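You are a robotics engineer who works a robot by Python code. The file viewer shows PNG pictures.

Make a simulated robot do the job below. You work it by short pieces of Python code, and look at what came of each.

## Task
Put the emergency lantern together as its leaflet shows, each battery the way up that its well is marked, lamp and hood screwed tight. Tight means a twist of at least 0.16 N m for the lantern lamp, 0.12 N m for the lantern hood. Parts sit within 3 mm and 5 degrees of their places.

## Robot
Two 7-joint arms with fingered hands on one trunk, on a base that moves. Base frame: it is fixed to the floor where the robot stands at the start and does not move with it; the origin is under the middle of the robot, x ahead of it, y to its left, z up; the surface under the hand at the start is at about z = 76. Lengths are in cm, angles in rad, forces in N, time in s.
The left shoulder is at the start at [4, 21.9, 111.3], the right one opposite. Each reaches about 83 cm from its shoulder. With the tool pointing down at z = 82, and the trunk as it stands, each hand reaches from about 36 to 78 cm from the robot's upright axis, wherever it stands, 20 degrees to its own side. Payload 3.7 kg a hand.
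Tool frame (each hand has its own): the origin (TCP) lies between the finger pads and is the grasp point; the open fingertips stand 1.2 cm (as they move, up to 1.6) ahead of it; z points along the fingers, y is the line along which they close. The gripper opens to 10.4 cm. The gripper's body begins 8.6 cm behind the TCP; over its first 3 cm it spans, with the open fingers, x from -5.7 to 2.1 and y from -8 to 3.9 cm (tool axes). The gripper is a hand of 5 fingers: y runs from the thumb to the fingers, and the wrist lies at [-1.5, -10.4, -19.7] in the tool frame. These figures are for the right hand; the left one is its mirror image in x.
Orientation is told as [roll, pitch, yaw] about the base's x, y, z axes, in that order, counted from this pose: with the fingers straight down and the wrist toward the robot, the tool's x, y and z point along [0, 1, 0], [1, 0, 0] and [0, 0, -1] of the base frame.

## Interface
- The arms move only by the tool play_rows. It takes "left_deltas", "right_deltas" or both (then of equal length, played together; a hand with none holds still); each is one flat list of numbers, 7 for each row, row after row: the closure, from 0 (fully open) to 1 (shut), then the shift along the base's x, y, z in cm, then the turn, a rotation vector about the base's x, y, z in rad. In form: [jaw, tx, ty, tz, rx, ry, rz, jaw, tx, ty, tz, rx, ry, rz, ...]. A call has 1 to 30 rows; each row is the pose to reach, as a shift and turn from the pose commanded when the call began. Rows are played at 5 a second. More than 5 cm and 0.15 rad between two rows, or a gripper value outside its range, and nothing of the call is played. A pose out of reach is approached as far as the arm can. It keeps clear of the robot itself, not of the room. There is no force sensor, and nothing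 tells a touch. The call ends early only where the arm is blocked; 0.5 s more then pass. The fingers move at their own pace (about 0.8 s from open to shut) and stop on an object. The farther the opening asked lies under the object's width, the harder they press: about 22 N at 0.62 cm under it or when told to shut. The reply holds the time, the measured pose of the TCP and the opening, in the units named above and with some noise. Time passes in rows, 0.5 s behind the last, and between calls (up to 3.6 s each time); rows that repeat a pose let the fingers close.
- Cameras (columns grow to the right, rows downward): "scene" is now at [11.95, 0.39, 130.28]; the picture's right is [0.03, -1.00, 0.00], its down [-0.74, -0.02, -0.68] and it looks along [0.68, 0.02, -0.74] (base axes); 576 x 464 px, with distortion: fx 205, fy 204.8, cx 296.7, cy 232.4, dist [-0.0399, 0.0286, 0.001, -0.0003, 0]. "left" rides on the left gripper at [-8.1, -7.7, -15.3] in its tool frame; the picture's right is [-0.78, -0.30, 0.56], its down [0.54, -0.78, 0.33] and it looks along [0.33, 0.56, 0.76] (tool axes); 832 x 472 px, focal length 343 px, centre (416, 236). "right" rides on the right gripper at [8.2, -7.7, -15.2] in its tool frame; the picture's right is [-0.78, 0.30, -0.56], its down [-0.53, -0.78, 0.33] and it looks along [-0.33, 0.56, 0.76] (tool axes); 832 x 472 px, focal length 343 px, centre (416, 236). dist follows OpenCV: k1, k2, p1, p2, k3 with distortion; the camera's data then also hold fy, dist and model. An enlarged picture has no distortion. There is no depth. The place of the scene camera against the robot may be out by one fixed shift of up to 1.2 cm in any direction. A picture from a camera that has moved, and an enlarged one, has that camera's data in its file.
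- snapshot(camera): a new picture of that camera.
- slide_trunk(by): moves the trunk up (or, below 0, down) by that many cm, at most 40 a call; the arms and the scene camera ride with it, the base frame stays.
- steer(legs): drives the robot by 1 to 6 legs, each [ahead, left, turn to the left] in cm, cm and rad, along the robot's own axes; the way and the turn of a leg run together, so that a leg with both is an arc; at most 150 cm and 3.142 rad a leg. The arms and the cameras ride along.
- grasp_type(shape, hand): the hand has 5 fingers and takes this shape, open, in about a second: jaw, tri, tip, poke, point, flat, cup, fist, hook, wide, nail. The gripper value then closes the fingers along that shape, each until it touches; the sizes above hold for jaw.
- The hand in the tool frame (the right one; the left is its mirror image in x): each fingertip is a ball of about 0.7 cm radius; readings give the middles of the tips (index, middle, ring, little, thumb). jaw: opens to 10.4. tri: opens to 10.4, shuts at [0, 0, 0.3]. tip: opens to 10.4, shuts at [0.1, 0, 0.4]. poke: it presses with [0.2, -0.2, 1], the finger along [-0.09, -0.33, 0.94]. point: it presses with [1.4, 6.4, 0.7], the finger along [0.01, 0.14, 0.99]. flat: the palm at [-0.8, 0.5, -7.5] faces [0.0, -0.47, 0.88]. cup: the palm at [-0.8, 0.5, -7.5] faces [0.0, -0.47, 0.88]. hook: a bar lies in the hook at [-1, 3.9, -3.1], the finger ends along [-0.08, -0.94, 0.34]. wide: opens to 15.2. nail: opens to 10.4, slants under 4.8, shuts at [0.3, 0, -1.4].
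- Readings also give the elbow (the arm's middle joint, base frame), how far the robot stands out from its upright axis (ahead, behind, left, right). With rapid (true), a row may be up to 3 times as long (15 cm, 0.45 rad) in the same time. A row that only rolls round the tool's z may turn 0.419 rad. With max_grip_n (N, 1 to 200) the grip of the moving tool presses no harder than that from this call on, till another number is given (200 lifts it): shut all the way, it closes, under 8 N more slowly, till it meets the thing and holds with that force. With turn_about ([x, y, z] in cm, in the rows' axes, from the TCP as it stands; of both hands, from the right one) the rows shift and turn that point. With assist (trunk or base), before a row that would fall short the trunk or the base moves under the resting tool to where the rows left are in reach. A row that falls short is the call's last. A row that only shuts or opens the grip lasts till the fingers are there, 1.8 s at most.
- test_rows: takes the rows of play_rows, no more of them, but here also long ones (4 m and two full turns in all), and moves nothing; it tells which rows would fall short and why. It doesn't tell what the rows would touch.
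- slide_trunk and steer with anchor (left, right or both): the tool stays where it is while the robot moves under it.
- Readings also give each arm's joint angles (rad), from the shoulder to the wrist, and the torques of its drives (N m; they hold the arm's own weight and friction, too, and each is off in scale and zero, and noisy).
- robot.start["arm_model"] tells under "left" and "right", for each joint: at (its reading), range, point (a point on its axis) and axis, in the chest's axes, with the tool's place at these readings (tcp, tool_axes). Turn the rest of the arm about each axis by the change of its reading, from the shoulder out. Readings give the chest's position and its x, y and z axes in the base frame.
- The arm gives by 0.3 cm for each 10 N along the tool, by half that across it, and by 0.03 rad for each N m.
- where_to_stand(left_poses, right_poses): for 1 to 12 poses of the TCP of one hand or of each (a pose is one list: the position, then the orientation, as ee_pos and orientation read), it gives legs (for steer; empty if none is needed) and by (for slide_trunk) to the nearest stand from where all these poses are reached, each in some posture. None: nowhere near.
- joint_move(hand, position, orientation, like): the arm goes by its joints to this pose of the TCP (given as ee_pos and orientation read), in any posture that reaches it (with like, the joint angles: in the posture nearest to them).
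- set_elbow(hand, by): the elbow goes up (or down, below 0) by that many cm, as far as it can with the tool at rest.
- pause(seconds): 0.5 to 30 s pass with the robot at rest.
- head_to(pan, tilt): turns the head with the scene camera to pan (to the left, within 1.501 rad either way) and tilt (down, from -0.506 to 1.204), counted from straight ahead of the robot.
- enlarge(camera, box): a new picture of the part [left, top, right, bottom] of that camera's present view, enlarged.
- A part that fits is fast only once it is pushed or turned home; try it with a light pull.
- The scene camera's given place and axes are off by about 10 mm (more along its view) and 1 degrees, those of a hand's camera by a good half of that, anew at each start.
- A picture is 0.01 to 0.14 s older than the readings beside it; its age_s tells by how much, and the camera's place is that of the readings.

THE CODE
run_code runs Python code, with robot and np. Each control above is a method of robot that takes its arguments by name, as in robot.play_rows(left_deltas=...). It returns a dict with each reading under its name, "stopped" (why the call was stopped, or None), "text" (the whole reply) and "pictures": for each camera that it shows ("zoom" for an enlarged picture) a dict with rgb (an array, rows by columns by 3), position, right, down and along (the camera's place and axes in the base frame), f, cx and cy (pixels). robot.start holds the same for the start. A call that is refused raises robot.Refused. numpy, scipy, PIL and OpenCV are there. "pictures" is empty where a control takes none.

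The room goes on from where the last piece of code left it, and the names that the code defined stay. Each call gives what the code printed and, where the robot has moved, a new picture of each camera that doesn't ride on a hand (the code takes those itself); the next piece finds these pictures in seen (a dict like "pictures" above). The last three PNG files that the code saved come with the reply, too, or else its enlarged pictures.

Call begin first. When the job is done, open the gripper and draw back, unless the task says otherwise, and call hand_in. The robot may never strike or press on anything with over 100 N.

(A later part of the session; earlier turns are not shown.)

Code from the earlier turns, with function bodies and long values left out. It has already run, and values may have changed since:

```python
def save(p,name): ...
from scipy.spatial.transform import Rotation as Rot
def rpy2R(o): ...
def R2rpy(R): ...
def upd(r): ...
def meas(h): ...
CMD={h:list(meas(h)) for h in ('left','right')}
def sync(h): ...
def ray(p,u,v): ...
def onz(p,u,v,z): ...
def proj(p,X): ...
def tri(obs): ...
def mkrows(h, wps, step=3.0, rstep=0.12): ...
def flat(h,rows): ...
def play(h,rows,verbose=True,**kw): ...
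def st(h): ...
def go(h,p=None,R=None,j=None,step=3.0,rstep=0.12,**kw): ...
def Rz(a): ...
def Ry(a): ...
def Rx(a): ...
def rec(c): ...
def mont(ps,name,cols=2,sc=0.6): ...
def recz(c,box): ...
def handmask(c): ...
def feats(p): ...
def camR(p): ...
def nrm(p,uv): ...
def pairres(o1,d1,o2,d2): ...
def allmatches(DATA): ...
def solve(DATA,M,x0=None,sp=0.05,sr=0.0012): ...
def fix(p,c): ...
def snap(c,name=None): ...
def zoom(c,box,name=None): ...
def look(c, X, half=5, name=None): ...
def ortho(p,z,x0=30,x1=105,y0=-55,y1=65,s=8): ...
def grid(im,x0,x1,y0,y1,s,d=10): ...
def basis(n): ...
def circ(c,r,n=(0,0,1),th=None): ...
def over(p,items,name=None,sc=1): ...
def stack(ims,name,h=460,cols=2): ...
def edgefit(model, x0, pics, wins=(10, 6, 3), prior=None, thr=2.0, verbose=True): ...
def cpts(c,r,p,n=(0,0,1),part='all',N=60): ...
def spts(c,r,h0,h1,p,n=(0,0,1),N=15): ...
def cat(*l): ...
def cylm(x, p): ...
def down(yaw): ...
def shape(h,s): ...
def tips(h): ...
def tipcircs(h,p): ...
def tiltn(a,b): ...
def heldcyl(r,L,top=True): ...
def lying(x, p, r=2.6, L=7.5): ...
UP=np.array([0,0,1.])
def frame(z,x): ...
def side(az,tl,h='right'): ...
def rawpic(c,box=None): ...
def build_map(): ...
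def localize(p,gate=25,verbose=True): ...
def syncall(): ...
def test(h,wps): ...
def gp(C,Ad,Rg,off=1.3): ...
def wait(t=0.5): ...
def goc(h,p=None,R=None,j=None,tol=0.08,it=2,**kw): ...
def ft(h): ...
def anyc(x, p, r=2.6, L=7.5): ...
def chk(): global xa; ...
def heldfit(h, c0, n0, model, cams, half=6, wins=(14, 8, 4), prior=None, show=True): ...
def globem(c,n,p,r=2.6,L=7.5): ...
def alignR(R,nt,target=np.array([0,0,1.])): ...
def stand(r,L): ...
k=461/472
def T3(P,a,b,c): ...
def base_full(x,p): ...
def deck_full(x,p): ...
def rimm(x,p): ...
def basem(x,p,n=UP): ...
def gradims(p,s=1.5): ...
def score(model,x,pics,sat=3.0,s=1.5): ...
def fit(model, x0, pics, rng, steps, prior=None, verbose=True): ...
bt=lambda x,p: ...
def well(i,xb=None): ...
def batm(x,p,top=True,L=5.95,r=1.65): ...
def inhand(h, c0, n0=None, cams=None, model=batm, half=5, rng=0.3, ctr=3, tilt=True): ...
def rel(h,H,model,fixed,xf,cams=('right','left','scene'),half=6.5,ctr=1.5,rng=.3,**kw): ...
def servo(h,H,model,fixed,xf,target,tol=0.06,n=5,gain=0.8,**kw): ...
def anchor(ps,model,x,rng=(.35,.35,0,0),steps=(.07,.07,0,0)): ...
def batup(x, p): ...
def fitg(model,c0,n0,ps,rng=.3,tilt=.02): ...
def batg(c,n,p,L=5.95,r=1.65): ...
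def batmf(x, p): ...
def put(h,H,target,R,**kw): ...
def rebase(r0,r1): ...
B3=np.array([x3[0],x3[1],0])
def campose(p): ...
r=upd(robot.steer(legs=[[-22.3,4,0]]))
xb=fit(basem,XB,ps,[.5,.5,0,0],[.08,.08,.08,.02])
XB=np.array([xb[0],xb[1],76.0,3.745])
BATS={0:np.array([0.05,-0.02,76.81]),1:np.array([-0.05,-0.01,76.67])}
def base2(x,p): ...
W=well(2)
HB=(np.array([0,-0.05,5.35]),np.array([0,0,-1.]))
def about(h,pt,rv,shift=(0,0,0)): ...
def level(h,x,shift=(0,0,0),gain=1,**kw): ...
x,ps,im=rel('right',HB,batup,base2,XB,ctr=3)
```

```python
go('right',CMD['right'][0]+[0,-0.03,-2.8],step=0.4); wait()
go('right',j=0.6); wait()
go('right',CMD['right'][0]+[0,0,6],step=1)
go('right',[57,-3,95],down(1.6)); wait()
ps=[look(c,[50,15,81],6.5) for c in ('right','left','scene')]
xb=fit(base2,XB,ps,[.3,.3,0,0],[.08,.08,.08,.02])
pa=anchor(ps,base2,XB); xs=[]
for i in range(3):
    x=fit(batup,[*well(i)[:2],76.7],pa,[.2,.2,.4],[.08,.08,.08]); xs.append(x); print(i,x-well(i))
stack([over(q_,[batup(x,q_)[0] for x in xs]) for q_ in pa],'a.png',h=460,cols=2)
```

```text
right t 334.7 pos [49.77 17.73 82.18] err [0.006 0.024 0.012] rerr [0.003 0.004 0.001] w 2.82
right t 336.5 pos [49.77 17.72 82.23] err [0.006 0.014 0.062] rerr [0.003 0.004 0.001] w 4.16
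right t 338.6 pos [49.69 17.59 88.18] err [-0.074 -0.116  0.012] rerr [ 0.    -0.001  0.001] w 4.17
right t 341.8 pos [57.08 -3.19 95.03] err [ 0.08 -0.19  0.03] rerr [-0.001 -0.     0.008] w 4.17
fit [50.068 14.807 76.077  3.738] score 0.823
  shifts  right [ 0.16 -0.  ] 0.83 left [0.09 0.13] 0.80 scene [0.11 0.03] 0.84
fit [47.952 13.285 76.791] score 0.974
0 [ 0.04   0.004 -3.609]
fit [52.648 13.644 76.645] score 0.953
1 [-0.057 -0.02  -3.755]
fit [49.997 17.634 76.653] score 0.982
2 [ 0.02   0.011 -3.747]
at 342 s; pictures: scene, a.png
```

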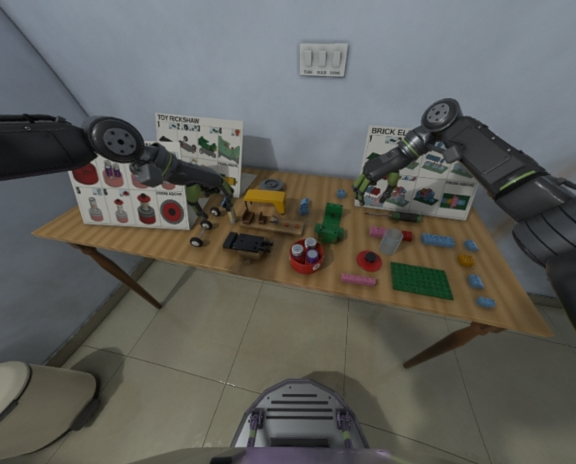

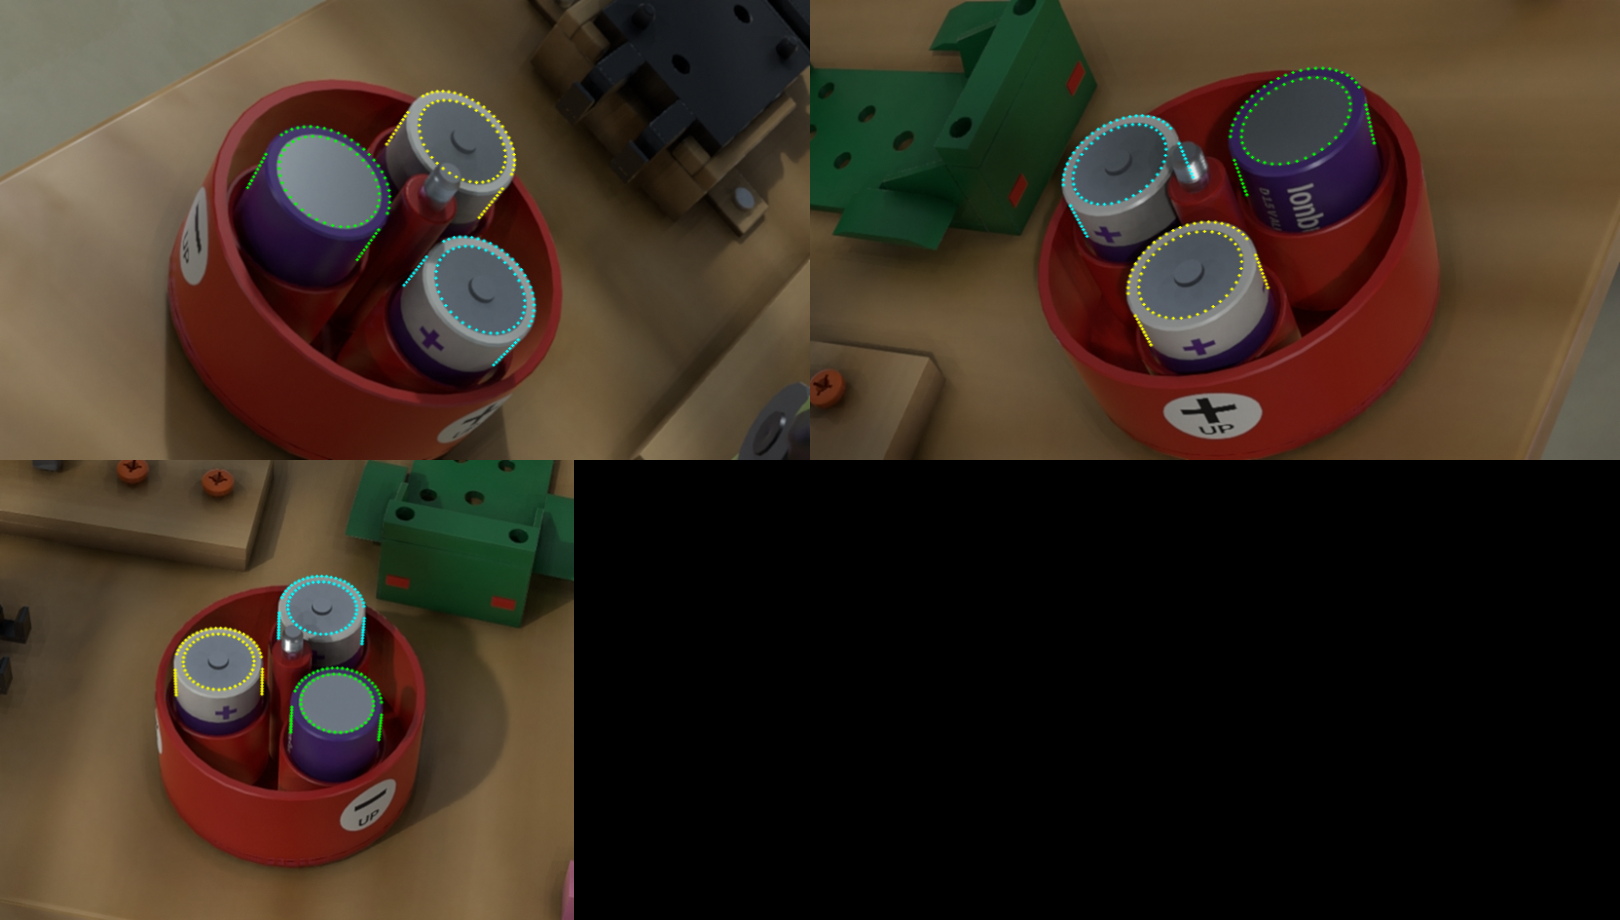

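```python
XB=np.array([50.1,14.84,76.03,3.74]); BATS={0:np.array([0.04,0,76.79]),1:np.array([-0.05,-0.02,76.65]),2:np.array([0.02,0.01,76.65])}
go('right',[48,5,100],down(0.5)); go('left',[48,32,100],down(-0.2),0.25)
r=upd(robot.steer(legs=[[19,0,0]])); syncall(); print(r['stopped'],r['robot x, y, heading'])
DK=np.array([89.43,29.53,76.1]); RD=down(-0.2)
print(test('left',[(DK+[0,0,14],RD,.25),(DK+[0,0,3.5],RD,.25)]))
go('right',[74,12,97],down(0.5))
go('left',DK+[0,0,15],RD); go('left',DK+[0,0,7.5]); wait()
def deckm(x,p):
    n=tiltn(x[3],x[4]) if len(x)>3 else UP; c=np.array(x[:3])
    return cat(cpts(c+n*2.4,5.17,p,n,part='far',N=80),spts(c,5.17,.3,2.1,p,n,N=8),cpts(c,5.17,p,n,part='near',N=80),cpts(c+n*3.49,2.96,p,n,N=50),cpts(c+n*3.49,2.69,p,n,N=50),cpts(c+n*2.4,.42,p,n,N=24))
ps=[look(c,DK+[0,0,3],6.5) for c in ('left','right','scene')]
xd=fit(deckm,DK,ps[1:],[.5,.5,0],[.08,.08,.06]); xdl=fit(deckm,xd,ps[:1],[.5,.5,0],[.06,.06,0]); fit(deckm,xdl,ps[:1],[0,0,0],[.06,.06,.06])
stack([over(ps[0],[deckm(xdl,ps[0])[0]])]+[over(q_,[deckm(xd,q_)[0]]+tipcircs('left',q_)) for q_ in ps[1:]],'a.png',h=420)
```

```text
right t 344.6 pos [ 47.98   4.91 100.09] err [-0.02 -0.09  0.09] rerr [ 0.    -0.002 -0.   ] w 4.17
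left t 346.6 pos [ 48.13  32.05 100.09] err [0.13 0.05 0.09] rerr [-0.002 -0.003  0.005] w 7.96
None [18.58, 17.16, -0.006]
every row is in reach
right t 350.2 pos [74.09 11.8  97.09] err [ 0.09 -0.2   0.09] rerr [-0.002  0.004  0.002] w 4.17
left t 352.5 pos [89.47 29.77 91.16] err [0.04 0.24 0.06] rerr [-0.003 -0.003  0.005] w 7.96
left t 353.7 pos [89.45 29.57 83.5 ] err [ 0.02  0.04 -0.1 ] rerr [0.    0.    0.002] w 7.96
fit [89.35  29.513 76.123] score 0.758
fit [89.284 29.489 76.123] score 0.881
fit [89.31  29.529 76.03 ] score 0.891
at 354 s; pictures: scene, a.png
```

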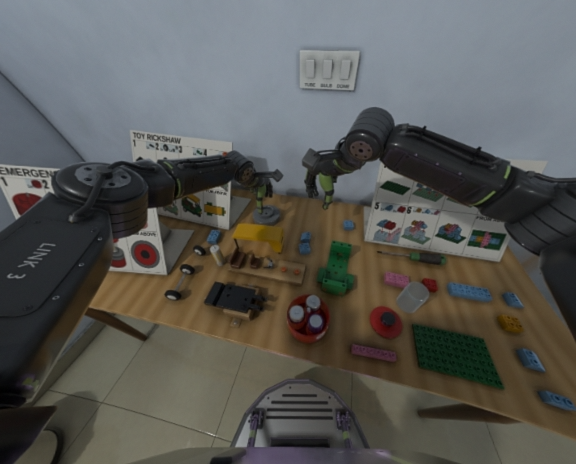

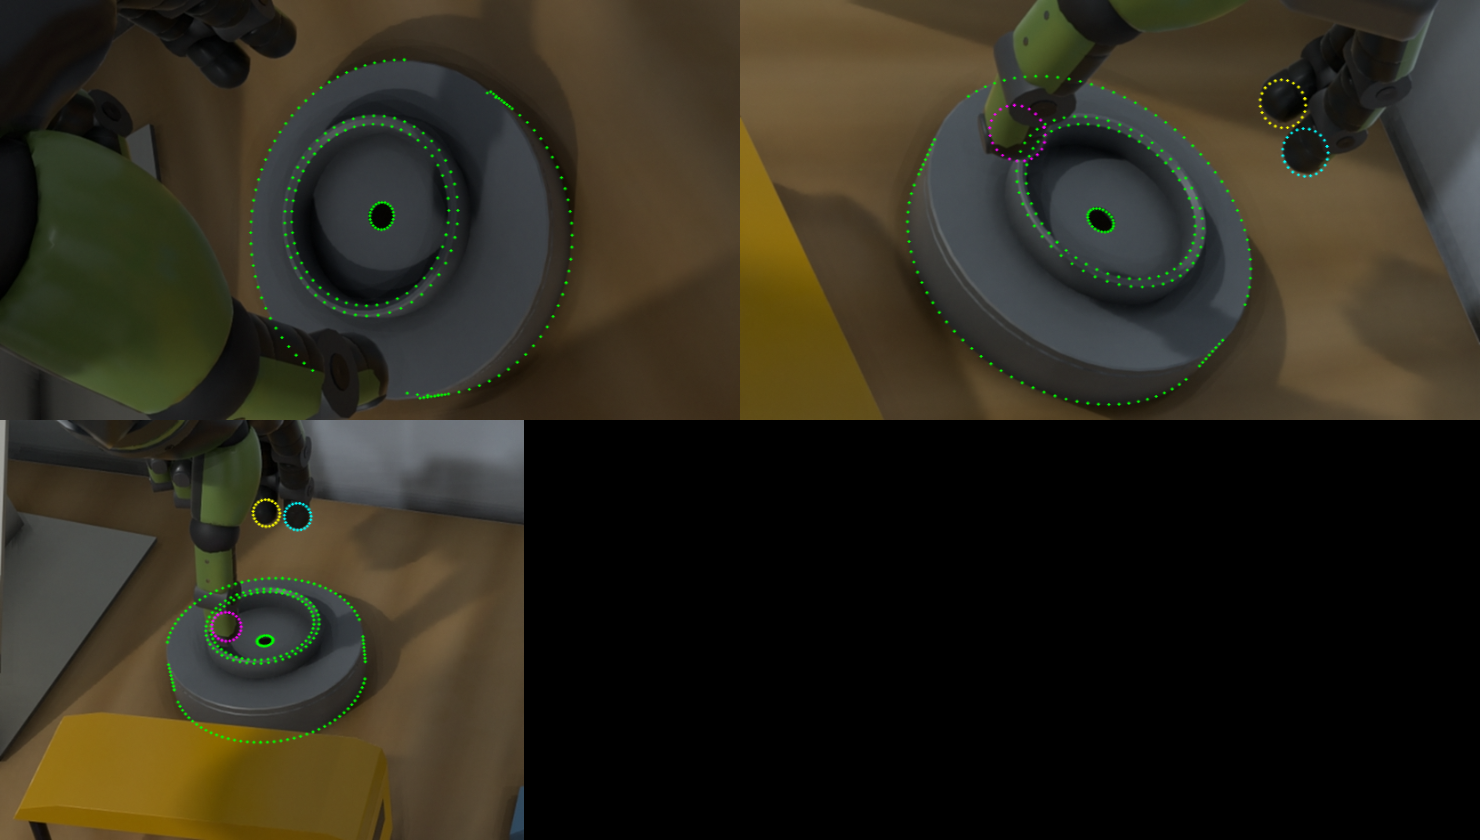

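```python
go('left',np.array([89.3,29.48,79.62])+RD@[0,0.15,0],step=1); wait()
im0=look('right',DK+[0,0,3],5)['rgb']
go('left',j=0.505,max_grip_n=6); wait(1); ft('left')
go('left',CMD['left'][0]+[0,0,0.7],step=0.2); wait(); ft('left')
HD,ps,im=inhand('left',[0,-.15,3.5],model=deckm,half=6.5,ctr=2); wait(5); ft('left')
HD,ps,im2=inhand('left',*HD,model=deckm,half=6.5,ctr=2)
stack([im0]+im2,'a.png',h=420,cols=2)
```

```text
left t 355.2 pos [89.68 29.49 79.71] err [0.233 0.04  0.09 ] rerr [-0.002  0.     0.002] w 7.94
left t 356.8 pos [89.68 29.53 79.72] err [0.233 0.08  0.1  ] rerr [0.    0.    0.002] w 5.62
t 357.8 w 5.45 [[-0.77, 3.53, 0.35], [0.93, 3.29, 0.41], [0.04, -3.51, 0.3]]
left t 359.1 pos [89.72 29.41 80.35] err [ 0.273 -0.04   0.03 ] rerr [0.    0.002 0.002] w 5.45
t 359.6 w 5.45 [[-0.77, 3.53, 0.35], [0.93, 3.29, 0.41], [0.04, -3.51, 0.3]]
world [89.615 29.449 76.691  0.017 -0.007] tool [-0.002 -0.099  3.669] [-0.003  0.016 -1.   ] score 0.74
t 364.6 w 5.54 [[-0.76, 3.48, 0.34], [0.93, 3.29, 0.41], [-0.03, -3.43, 0.27]]
world [89.632 29.413 76.658  0.011 -0.006] tool [-0.034 -0.076  3.692] [-0.004  0.01  -1.   ] score 0.74
at 365 s; pictures: scene, a.png
```

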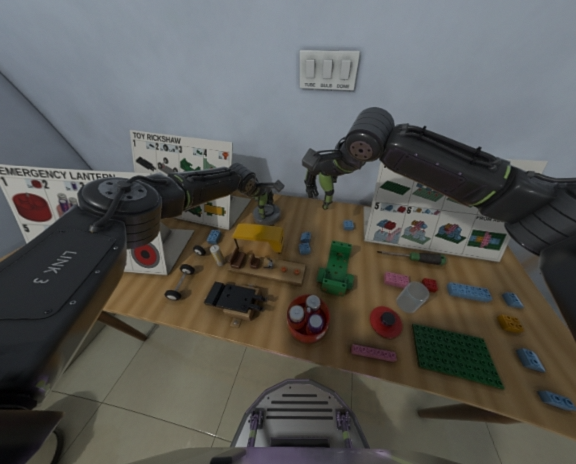

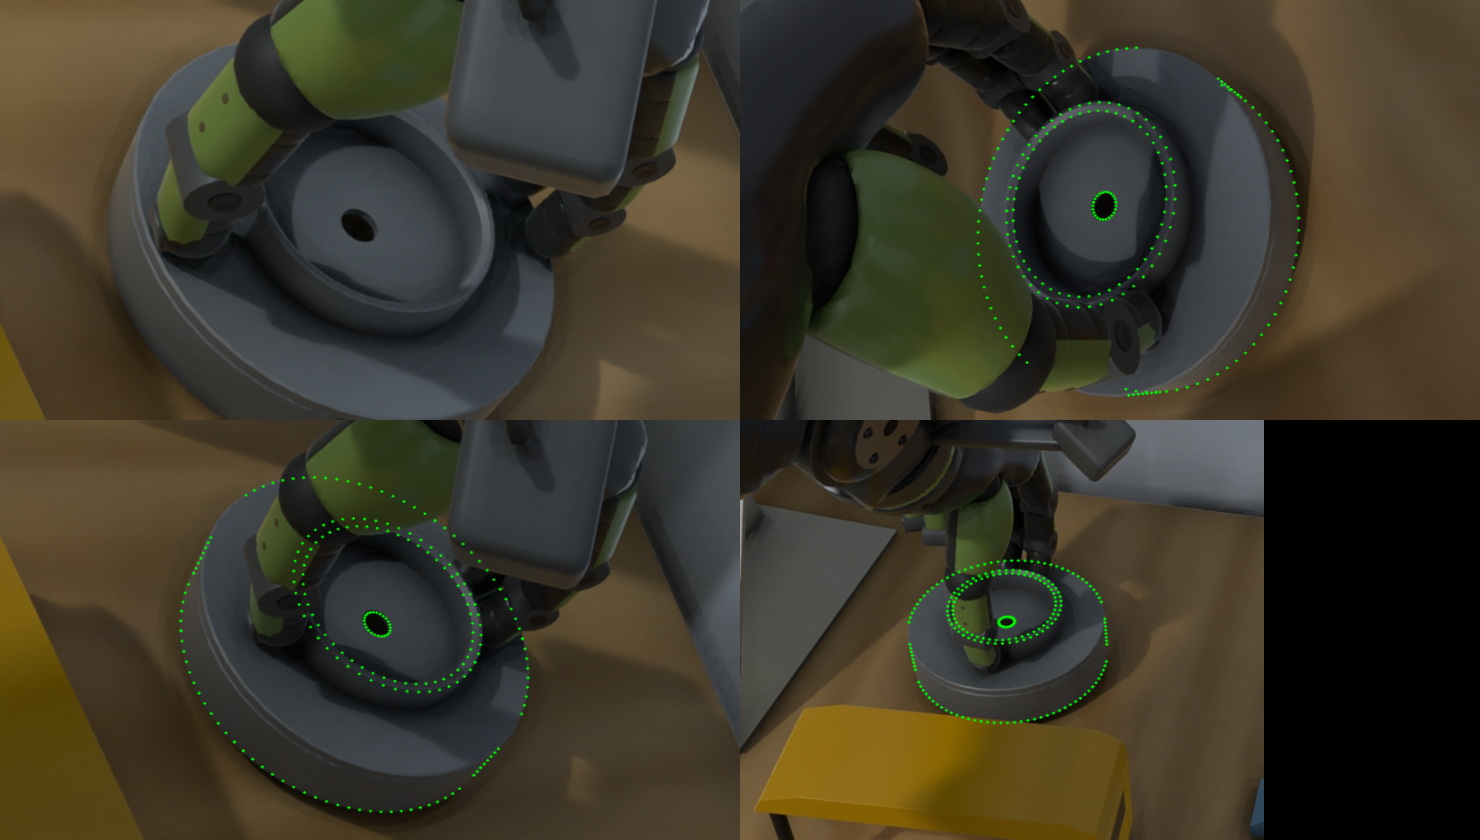

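```python
go('right',[68,-8,98],down(0.9))
RD2=down(-0.6)
play('left',mkrows('left',[([89.4,29,83],None,None),([87,17,86],None,None),([84,15,90],None,None),([69,15,90],RD2,None)],0.9,0.06)); ft('left')
r=upd(robot.steer(legs=[[-18.7,0,0]])); syncall(); print(r['stopped'],r['robot x, y, heading']); ft('left'); st('left')
HD,ps,im=inhand('left',*HD,model=deckm,half=6.5,ctr=2)
stack(im,'a.png',h=420,cols=2)
```

```text
right t 366.9 pos [67.85 -8.04 98.17] err [-0.15 -0.04  0.17] rerr [ 0.006 -0.007 -0.002] w 4.17
left t 376.7 pos [69.07 15.02 90.06] err [0.07 0.02 0.06] rerr [ 0.002 -0.001 -0.002] w 5.54
t 376.7 w 5.54 [[-0.93, 3.49, 0.41], [0.94, 3.43, 0.33], [-0.02, -3.54, 0.43]]
None [-0.18, 16.76, 0.002]
t 378.8 w 5.54 [[-0.93, 3.49, 0.41], [0.94, 3.43, 0.33], [-0.02, -3.54, 0.43]]
left t 378.8 pos [50.39 15.14 90.05] err [0. 0. 0.] rerr [0. 0. 0.] w 5.54
world [50.503 15.133 86.363 -0.003  0.   ] tool [0.05  0.101 3.687] [ 0.    -0.004 -1.   ] score 0.75
at 379 s; pictures: scene, a.png
```

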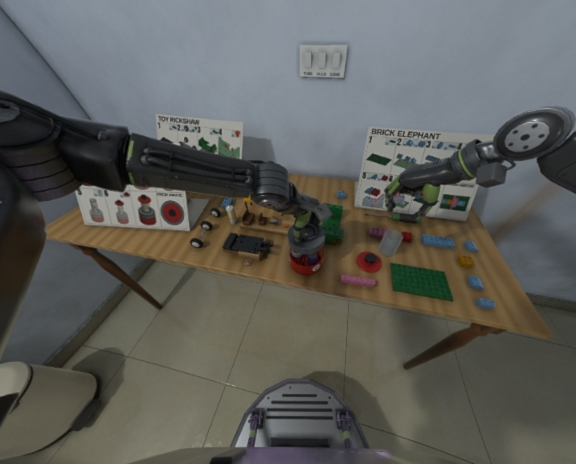

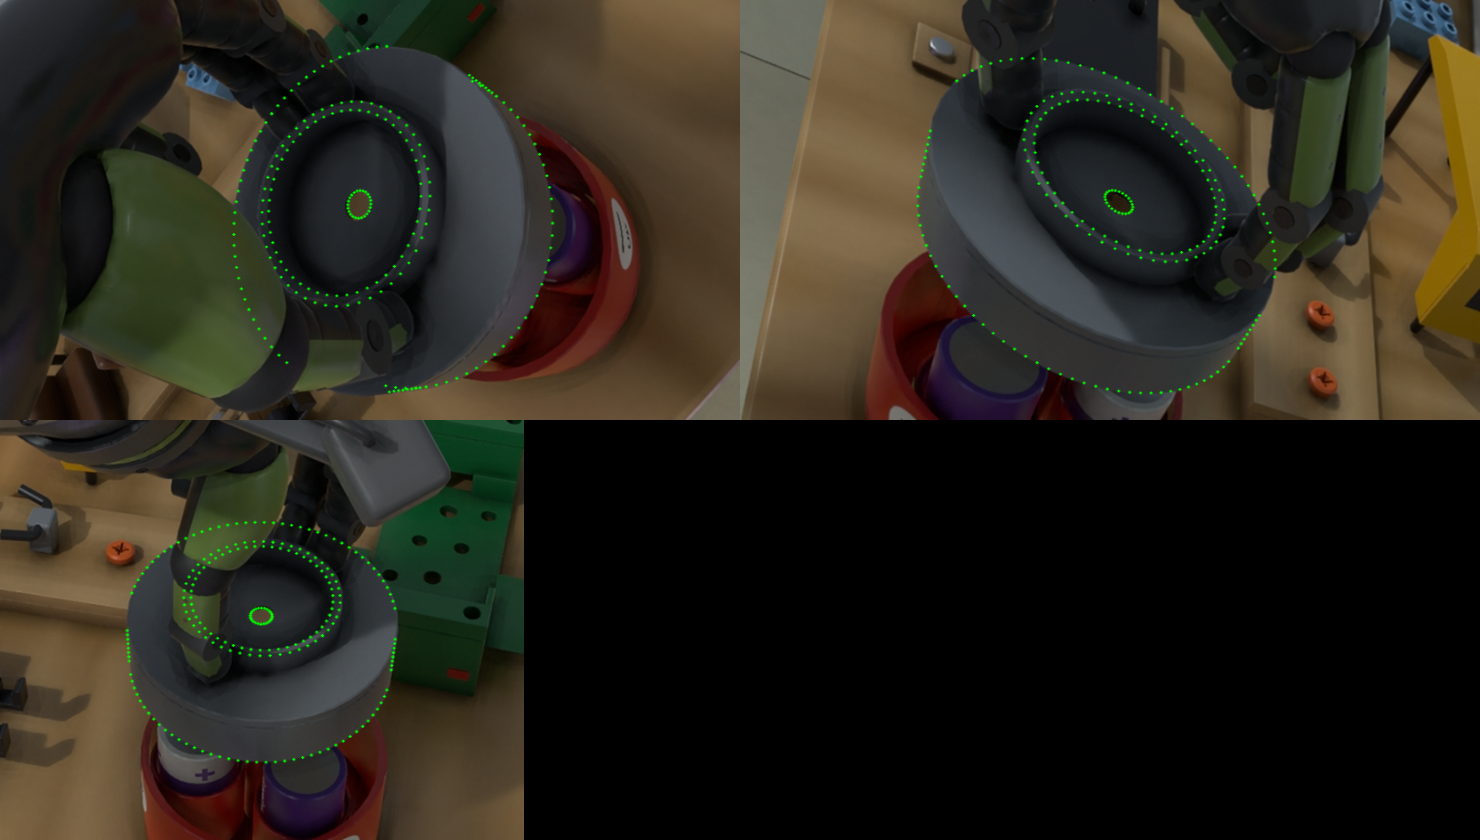

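```python
def base3(x,p):
    c=np.array([x[0],x[1],x[2]]); U=UP
    return cat(cpts(c+U*4.75,5.17,p,U,part='near',N=80),cpts(c+U*4.75,4.82,p,U,part='near',N=100),spts(c,5.17,.5,4.4,p,U,N=25),cpts(c+U*0.05,5.15,p,U,part='near',N=80))
go('right',[50,-6,94],down(0.9))
put('left',HD,[XB[0],XB[1],83.6],RD2,step=0.7)
x,im=servo('left',HD,deckm,base3,XB,[XB[0],XB[1],83.3],n=3,half=8,ctr=-1)
stack(im,'a.png',h=460,cols=2)
```

```text
right t 379.7 pos [49.87 -5.93 93.82] err [-0.13  0.07 -0.18] rerr [0.001 0.    0.   ] w 4.17
left t 381.1 pos [50.09 14.88 87.27] err [ 0.09   0.033 -0.018] rerr [ 0.001 -0.003 -0.002] w 5.47
  shifts  right [ 0.03 -0.1 ] 0.92 left [ 0.07 -0.06] 0.86 scene [-0.05  0.01] 0.92
fit [50.105 14.781 83.551 -0.003 -0.009] score 0.771
off [ 0.005 -0.059  0.251] tilt [-0.003 -0.009] | tcp [50.06 14.88 87.24] cmd [50.    14.847 87.288]
  shifts  right [ 0.02 -0.1 ] 0.92 left [ 0.12 -0.  ] 0.86 scene [-0.06  0.01] 0.92
fit [50.064 14.841 83.329  0.008 -0.012] score 0.769
off [-0.036  0.001  0.029] tilt [ 0.008 -0.012] | tcp [50.09 14.87 86.97] cmd [49.996 14.893 87.087]
at 383 s; pictures: scene, a.png
```

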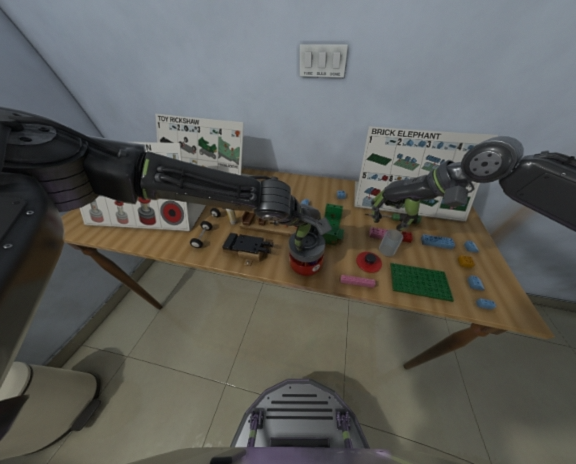

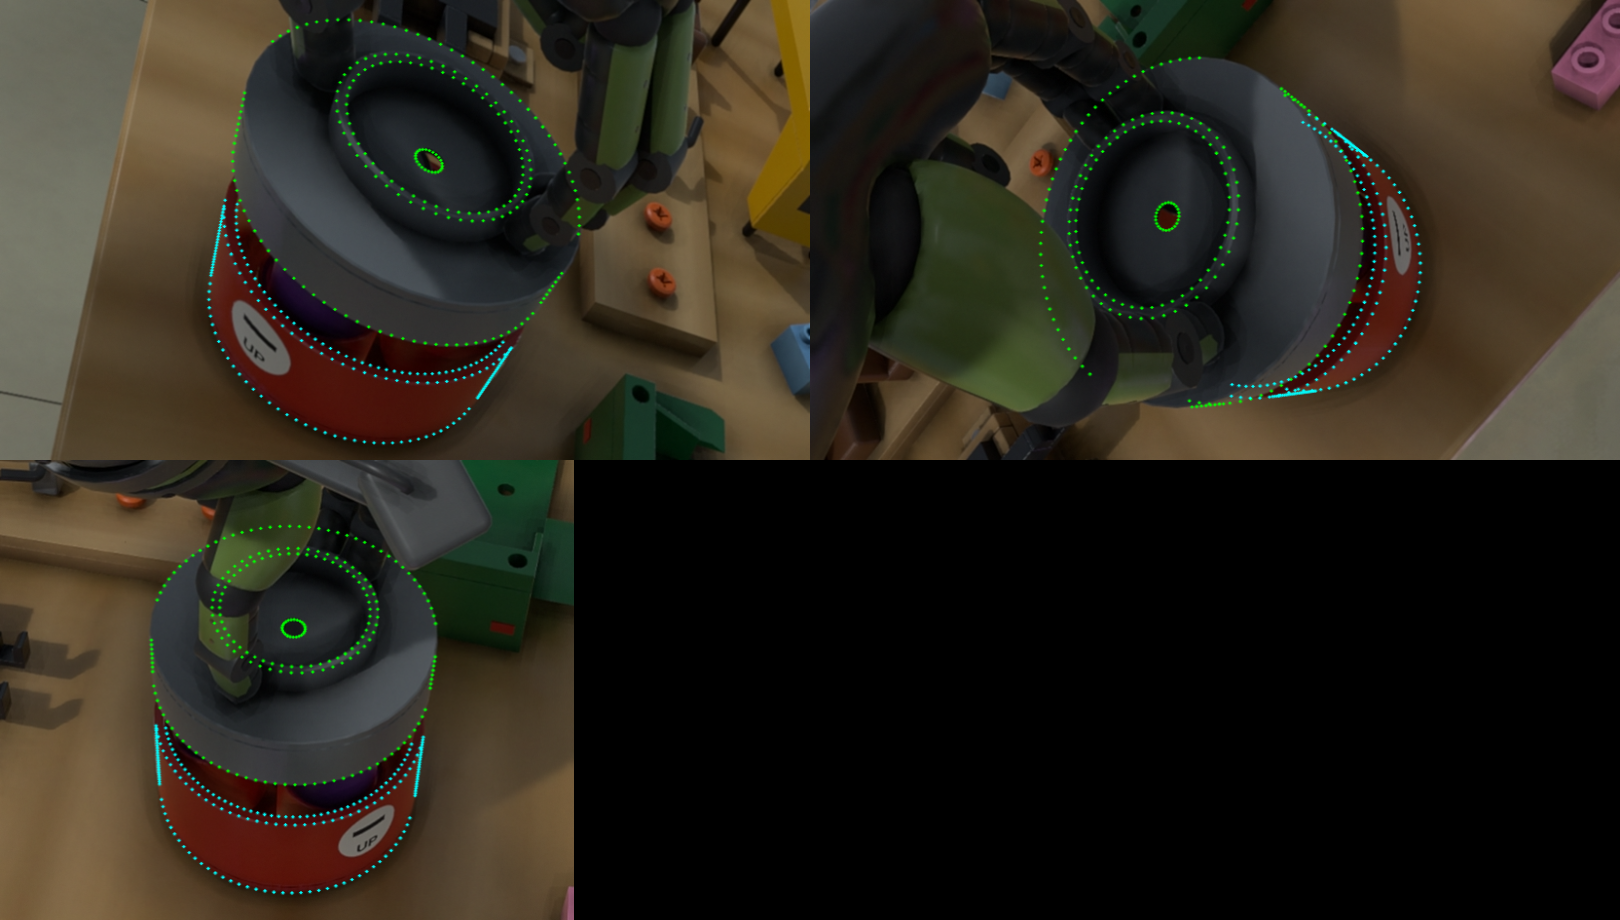

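```python
go('left',CMD['left'][0]+[0.02,0,-1.0],step=0.25); wait()
x,im=servo('left',HD,deckm,base3,XB,[XB[0],XB[1]+0.015,82.3],n=3,half=8,ctr=-1,tol=0.05)
go('left',CMD['left'][0]+[0,0,-1.0],step=0.15); wait()
x,ps,im=rel('left',HD,deckm,base3,XB,half=8,ctr=-1); ft('left')
stack(im+[look('left',[XB[0],XB[1],83.7],2)['rgb']],'a.png',h=460,cols=2)
```

```text
left t 383.8 pos [50.06 14.93 86.  ] err [ 0.044  0.037 -0.087] rerr [-0.001 -0.002 -0.001] w 5.44
  shifts  right [ 0.03 -0.08] 0.89 left [-0.   -0.03] 0.81 scene [-0.05  0.01] 0.90
fit [50.037 14.787 82.425  0.014  0.006] score 0.782
off [-0.063 -0.068  0.125] tilt [0.014 0.006] | tcp [50.07 14.93 86.02] cmd [50.016 14.893 86.087]
  shifts  right [ 0.03 -0.08] 0.90 left [-0.   -0.07] 0.83 scene [-0.05  0.02] 0.90
fit [50.135 14.84  82.349  0.012  0.01 ] score 0.776
off [ 0.035 -0.015  0.049] tilt [0.012 0.01 ] | tcp [50.17 14.85 85.91] cmd [50.066 14.948 85.987]
left t 386.9 pos [50.21 15.   84.96] err [ 0.144  0.052 -0.027] rerr [ 0.002 -0.004  0.001] w 5.43
  shifts  right [ 0.04 -0.07] 0.85 left [ 0.14 -0.02] 0.71 scene [-0.01  0.03] 0.87
fit [50.16  14.87  81.342  0.017  0.005] score 0.701
t 387.4 w 5.43 [[-0.82, 3.51, 0.41], [0.94, 3.43, 0.33], [-0.11, -3.6, 0.25]]
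at 387 s; pictures: scene, a.png
```

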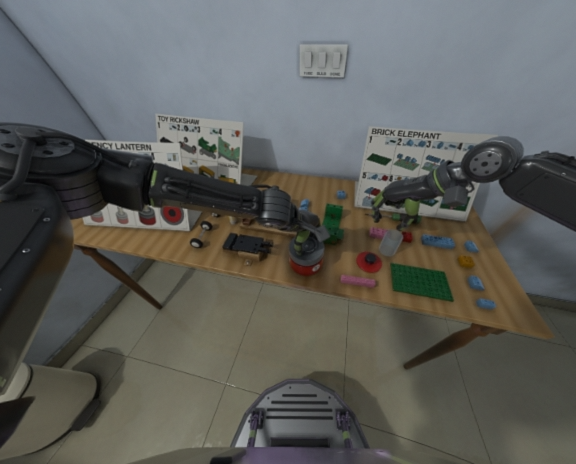

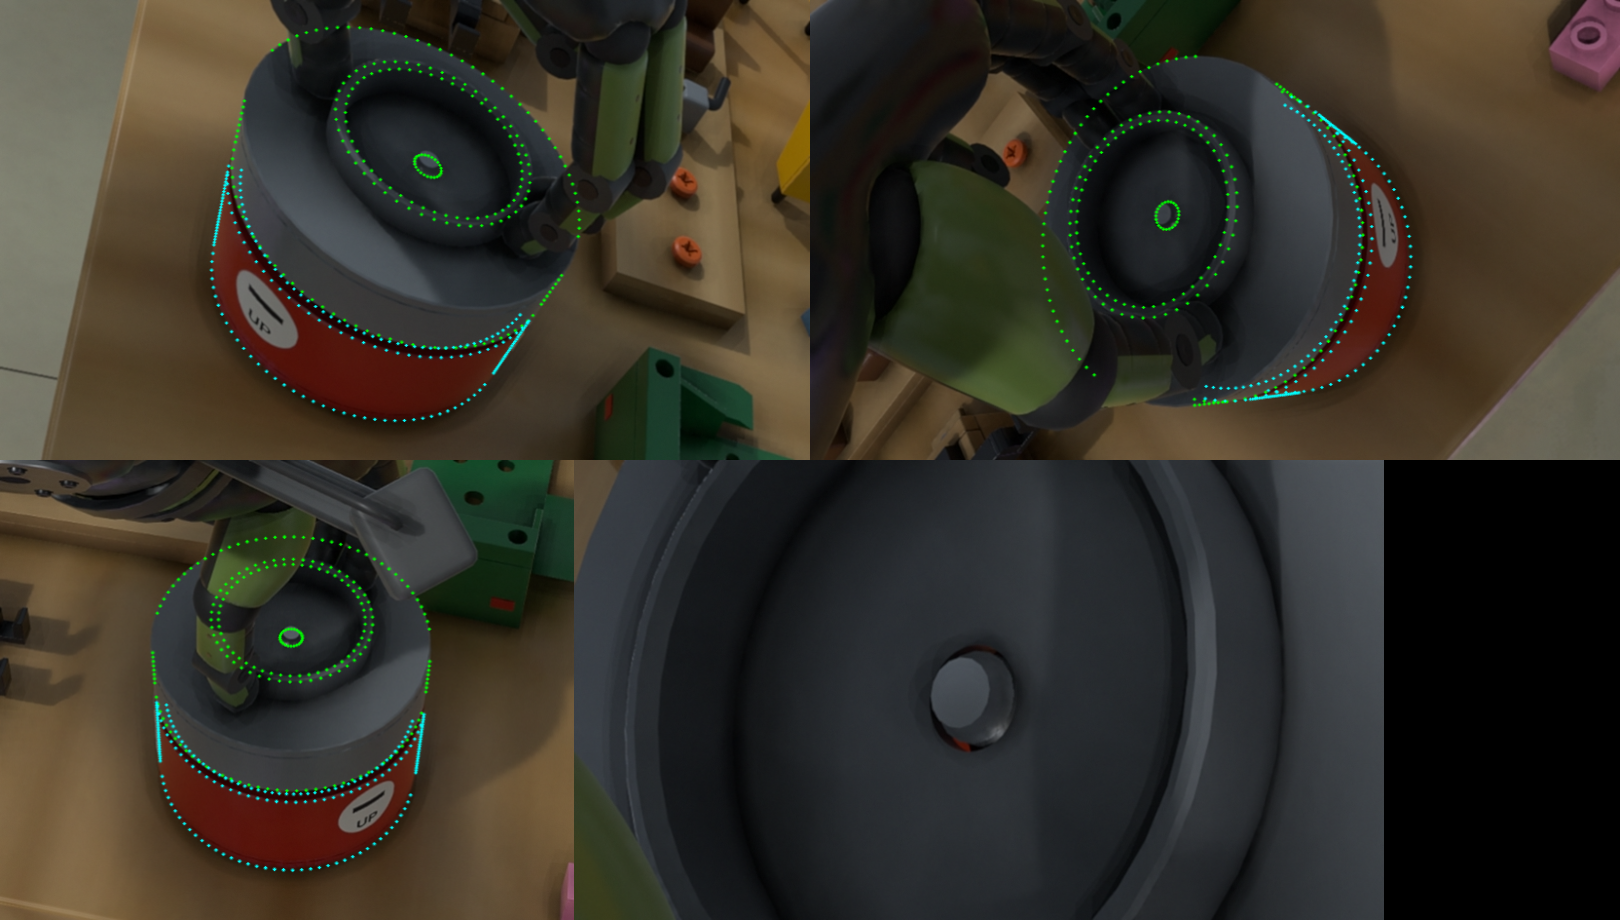

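```python
go('left',CMD['left'][0]+[-0.07,-0.03,-0.75],step=0.15); wait()
go('left',j=0.3); wait()
go('left',CMD['left'][0]+[0,0,5],step=1)
go('left',[50,34,97],down(-0.9)); wait()
def base4(x,p):
    c=np.array([x[0],x[1],x[2]]); U=UP
    return cat(cpts(c+U*4.75,5.17,p,U,part='near',N=80),spts(c,5.17,.5,4.4,p,U,N=25),cpts(c+U*0.05,5.15,p,U,part='near',N=80))
ps=[look(c,[50,15,81],6.5) for c in ('right','left','scene')]
xb=fit(base4,XB[:3],ps,[.3,.3,0],[.06,.06,.06])
pa=anchor(ps,base4,XB[:3],rng=(.3,.3,0),steps=(.06,.06,0))
xd=fit(deckm,[XB[0],XB[1],80.8,0,0],pa,[.2,.2,.3,0,0],[.06,.06,.06,.01,.01]); print(xd[:3]-XB[:3])
stack([over(q_,[deckm(xd,q_)[0]]) for q_ in pa[:1]]+[q_['rgb'] for q_ in ps],'a.png',h=460,cols=2)
```

```text
left t 388.7 pos [50.16 14.92 84.42] err [0.164 0.002 0.183] rerr [-0.002 -0.005  0.001] w 5.44
left t 390.5 pos [50.13 14.83 84.46] err [ 0.134 -0.088  0.223] rerr [-0.003 -0.01  -0.003] w 7.44
left t 392.5 pos [50.11 14.98 89.16] err [ 0.114  0.062 -0.077] rerr [ 0.002 -0.002 -0.002] w 7.34
left t 394.4 pos [50.11 34.06 96.93] err [ 0.11  0.06 -0.07] rerr [-0.003  0.     0.003] w 7.34
fit [50.192 14.799 76.025] score 0.855
  shifts  right [-0.    0.07] 0.77 left [-0.12  0.04] 0.90 scene [-0.12  0.04] 0.95
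fit [50.134 14.796 80.853 -0.002  0.005] score 0.908
[ 0.034 -0.044  4.823]
at 395 s; pictures: scene, a.png
```

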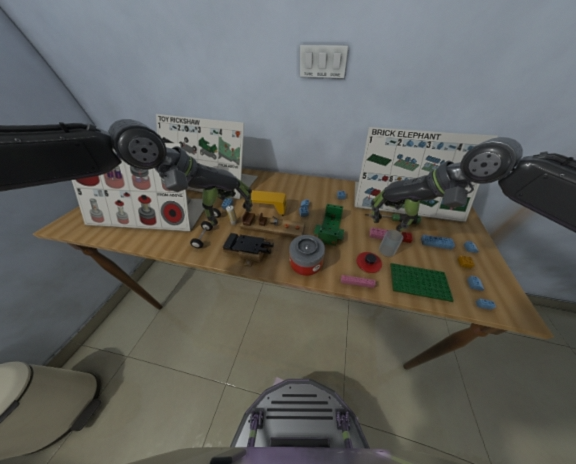

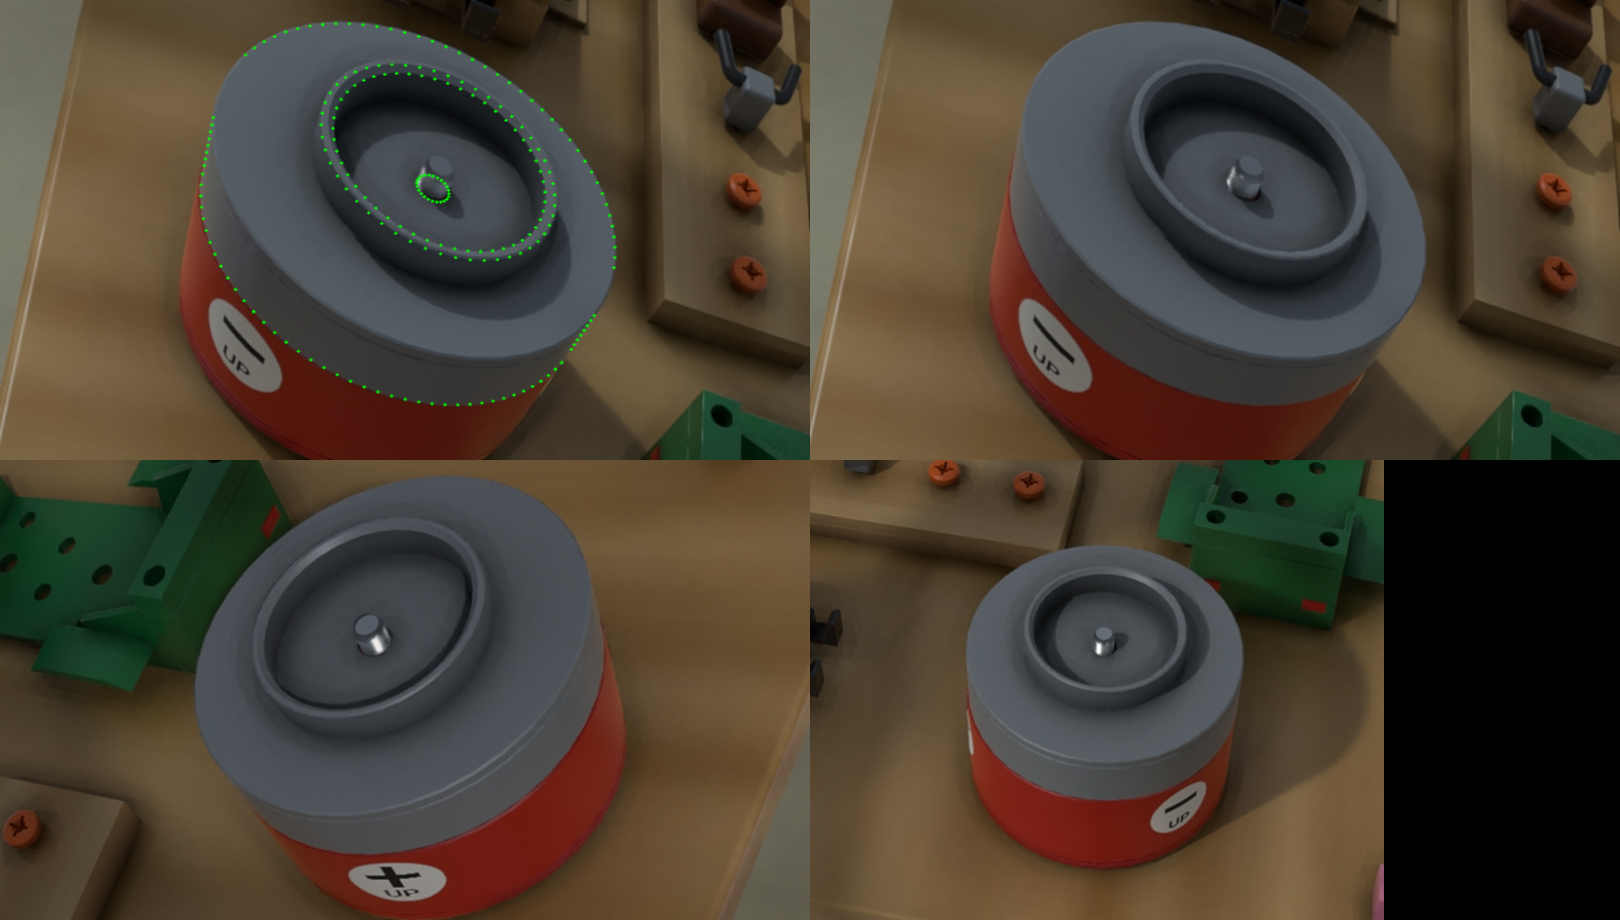

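```python
XB=np.array([50.17,14.8,76.03,3.74])
LP=np.array([68.6,41.9,76.05]); RLp=down(-0.3)
print(test('left',[(LP+[0,0,14],RLp,.55),(LP+[0,0,6],RLp,.55)]))
go('left',[62,40,96],RLp,0.55); go('left',LP+[0,0,13]); wait()
go('right',[52,10,98],down(0.9)); wait()
ps=[look(c,LP+[0,0,4],6) for c in ('left','right','scene')]
stack([q_['rgb'] for q_ in ps],'a.png',h=472,cols=2)
```

```text
every row is in reach
left t 397.1 pos [62.11 39.94 95.97] err [ 0.11 -0.06 -0.03] rerr [ 0.    -0.002  0.002] w 4.51
left t 398.5 pos [68.77 41.92 88.92] err [ 0.17  0.02 -0.13] rerr [-0.002 -0.002  0.002] w 4.51
right t 401.3 pos [52.06 10.06 97.77] err [ 0.06  0.06 -0.23] rerr [ 0.002 -0.003 -0.001] w 4.17
at 402 s; pictures: scene, a.png
```

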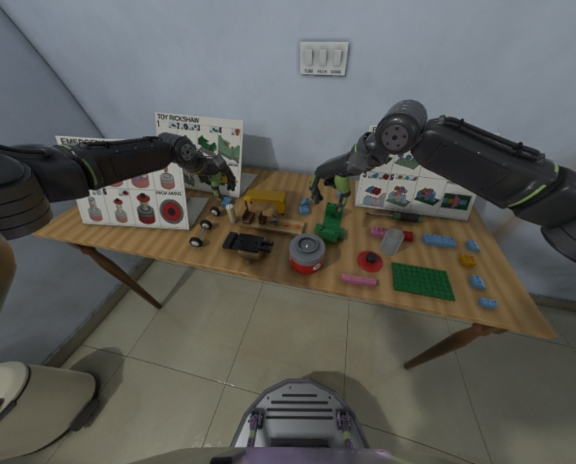

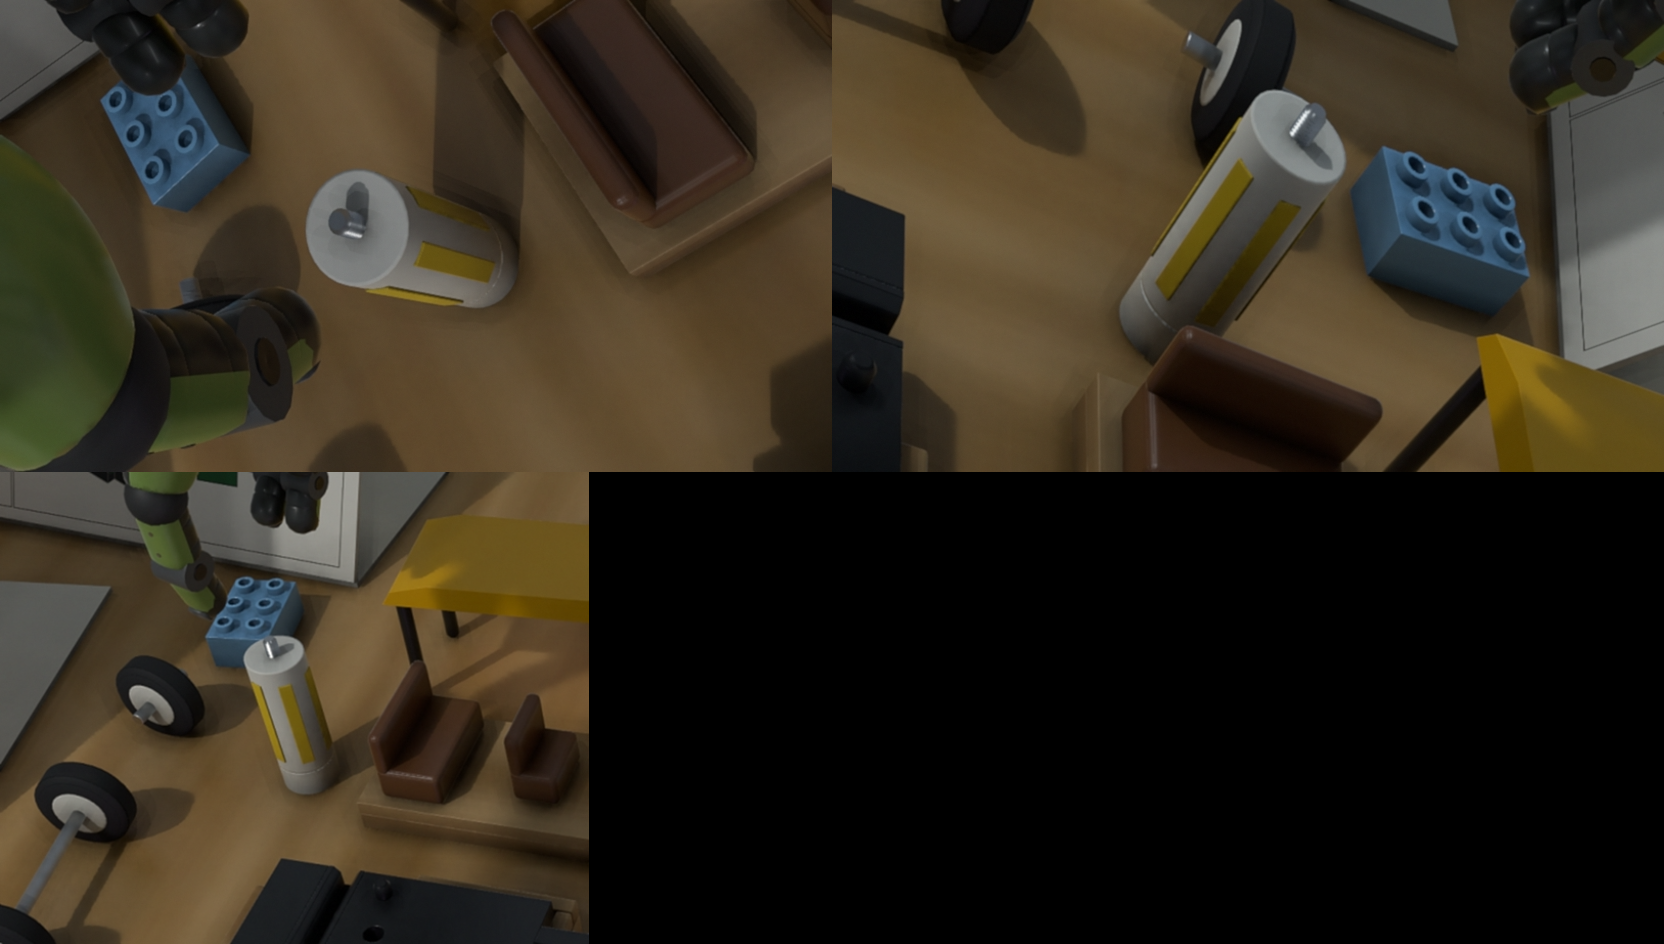

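```python
print('stud top',tri([(ps[0],341,222),(ps[1],1317-832,111),(ps[2],269*k,(641-472)*k)]))
print('top face',tri([(ps[0],357,228),(ps[1],1298-832,137),(ps[2],274*k,(655-472)*k)]))
print('canopy corner',tri([(ps[1],1480-832,340),(ps[2],386*k,(600-472)*k)]))
def lampf(x,p):
    c=np.array([x[0],x[1],76.05]); r,L=x[2],x[3]
    return cat(cpts(c+UP*L,r,p,N=60),spts(c,r,.2,L-.2,p,N=20),cpts(c,r,p,part='near',N=40))
xL=fit(lampf,[68.7,41.9,1.25,7.3],ps,[.4,.4,0,.4],[.08,.08,.03,.1])
stack([over(q_,[lampf(xL,q_)[0]]) for q_ in ps],'a.png',h=380,cols=3)
for y0,y1 in ((0.5,-1.6),(0.3,-1.9),(0.8,-1.3)):
    print(y0,y1,test('left',[(np.array([50,15,97.]),down(y0),.55),(np.array([50,15,90.]),down(y0),.55),(np.array([50,15,90.]),down(y1),.55)]))
```

```text
stud top (array([68.339, 42.041, 84.25 ]), [0.09, 0.08, 0.02])
top face (array([68.353, 42.058, 83.397]), [0.07, 0.11, 0.04])
canopy corner (array([73.418, 38.229, 82.381]), [0.12, 0.12])
fit [68.431 42.089  1.294  7.272] score 0.769
0.5 -1.6 every row is in reach
0.3 -1.9 every row is in reach
0.8 -1.3 every row is in reach
at 402 s; pictures: scene, a.png
```

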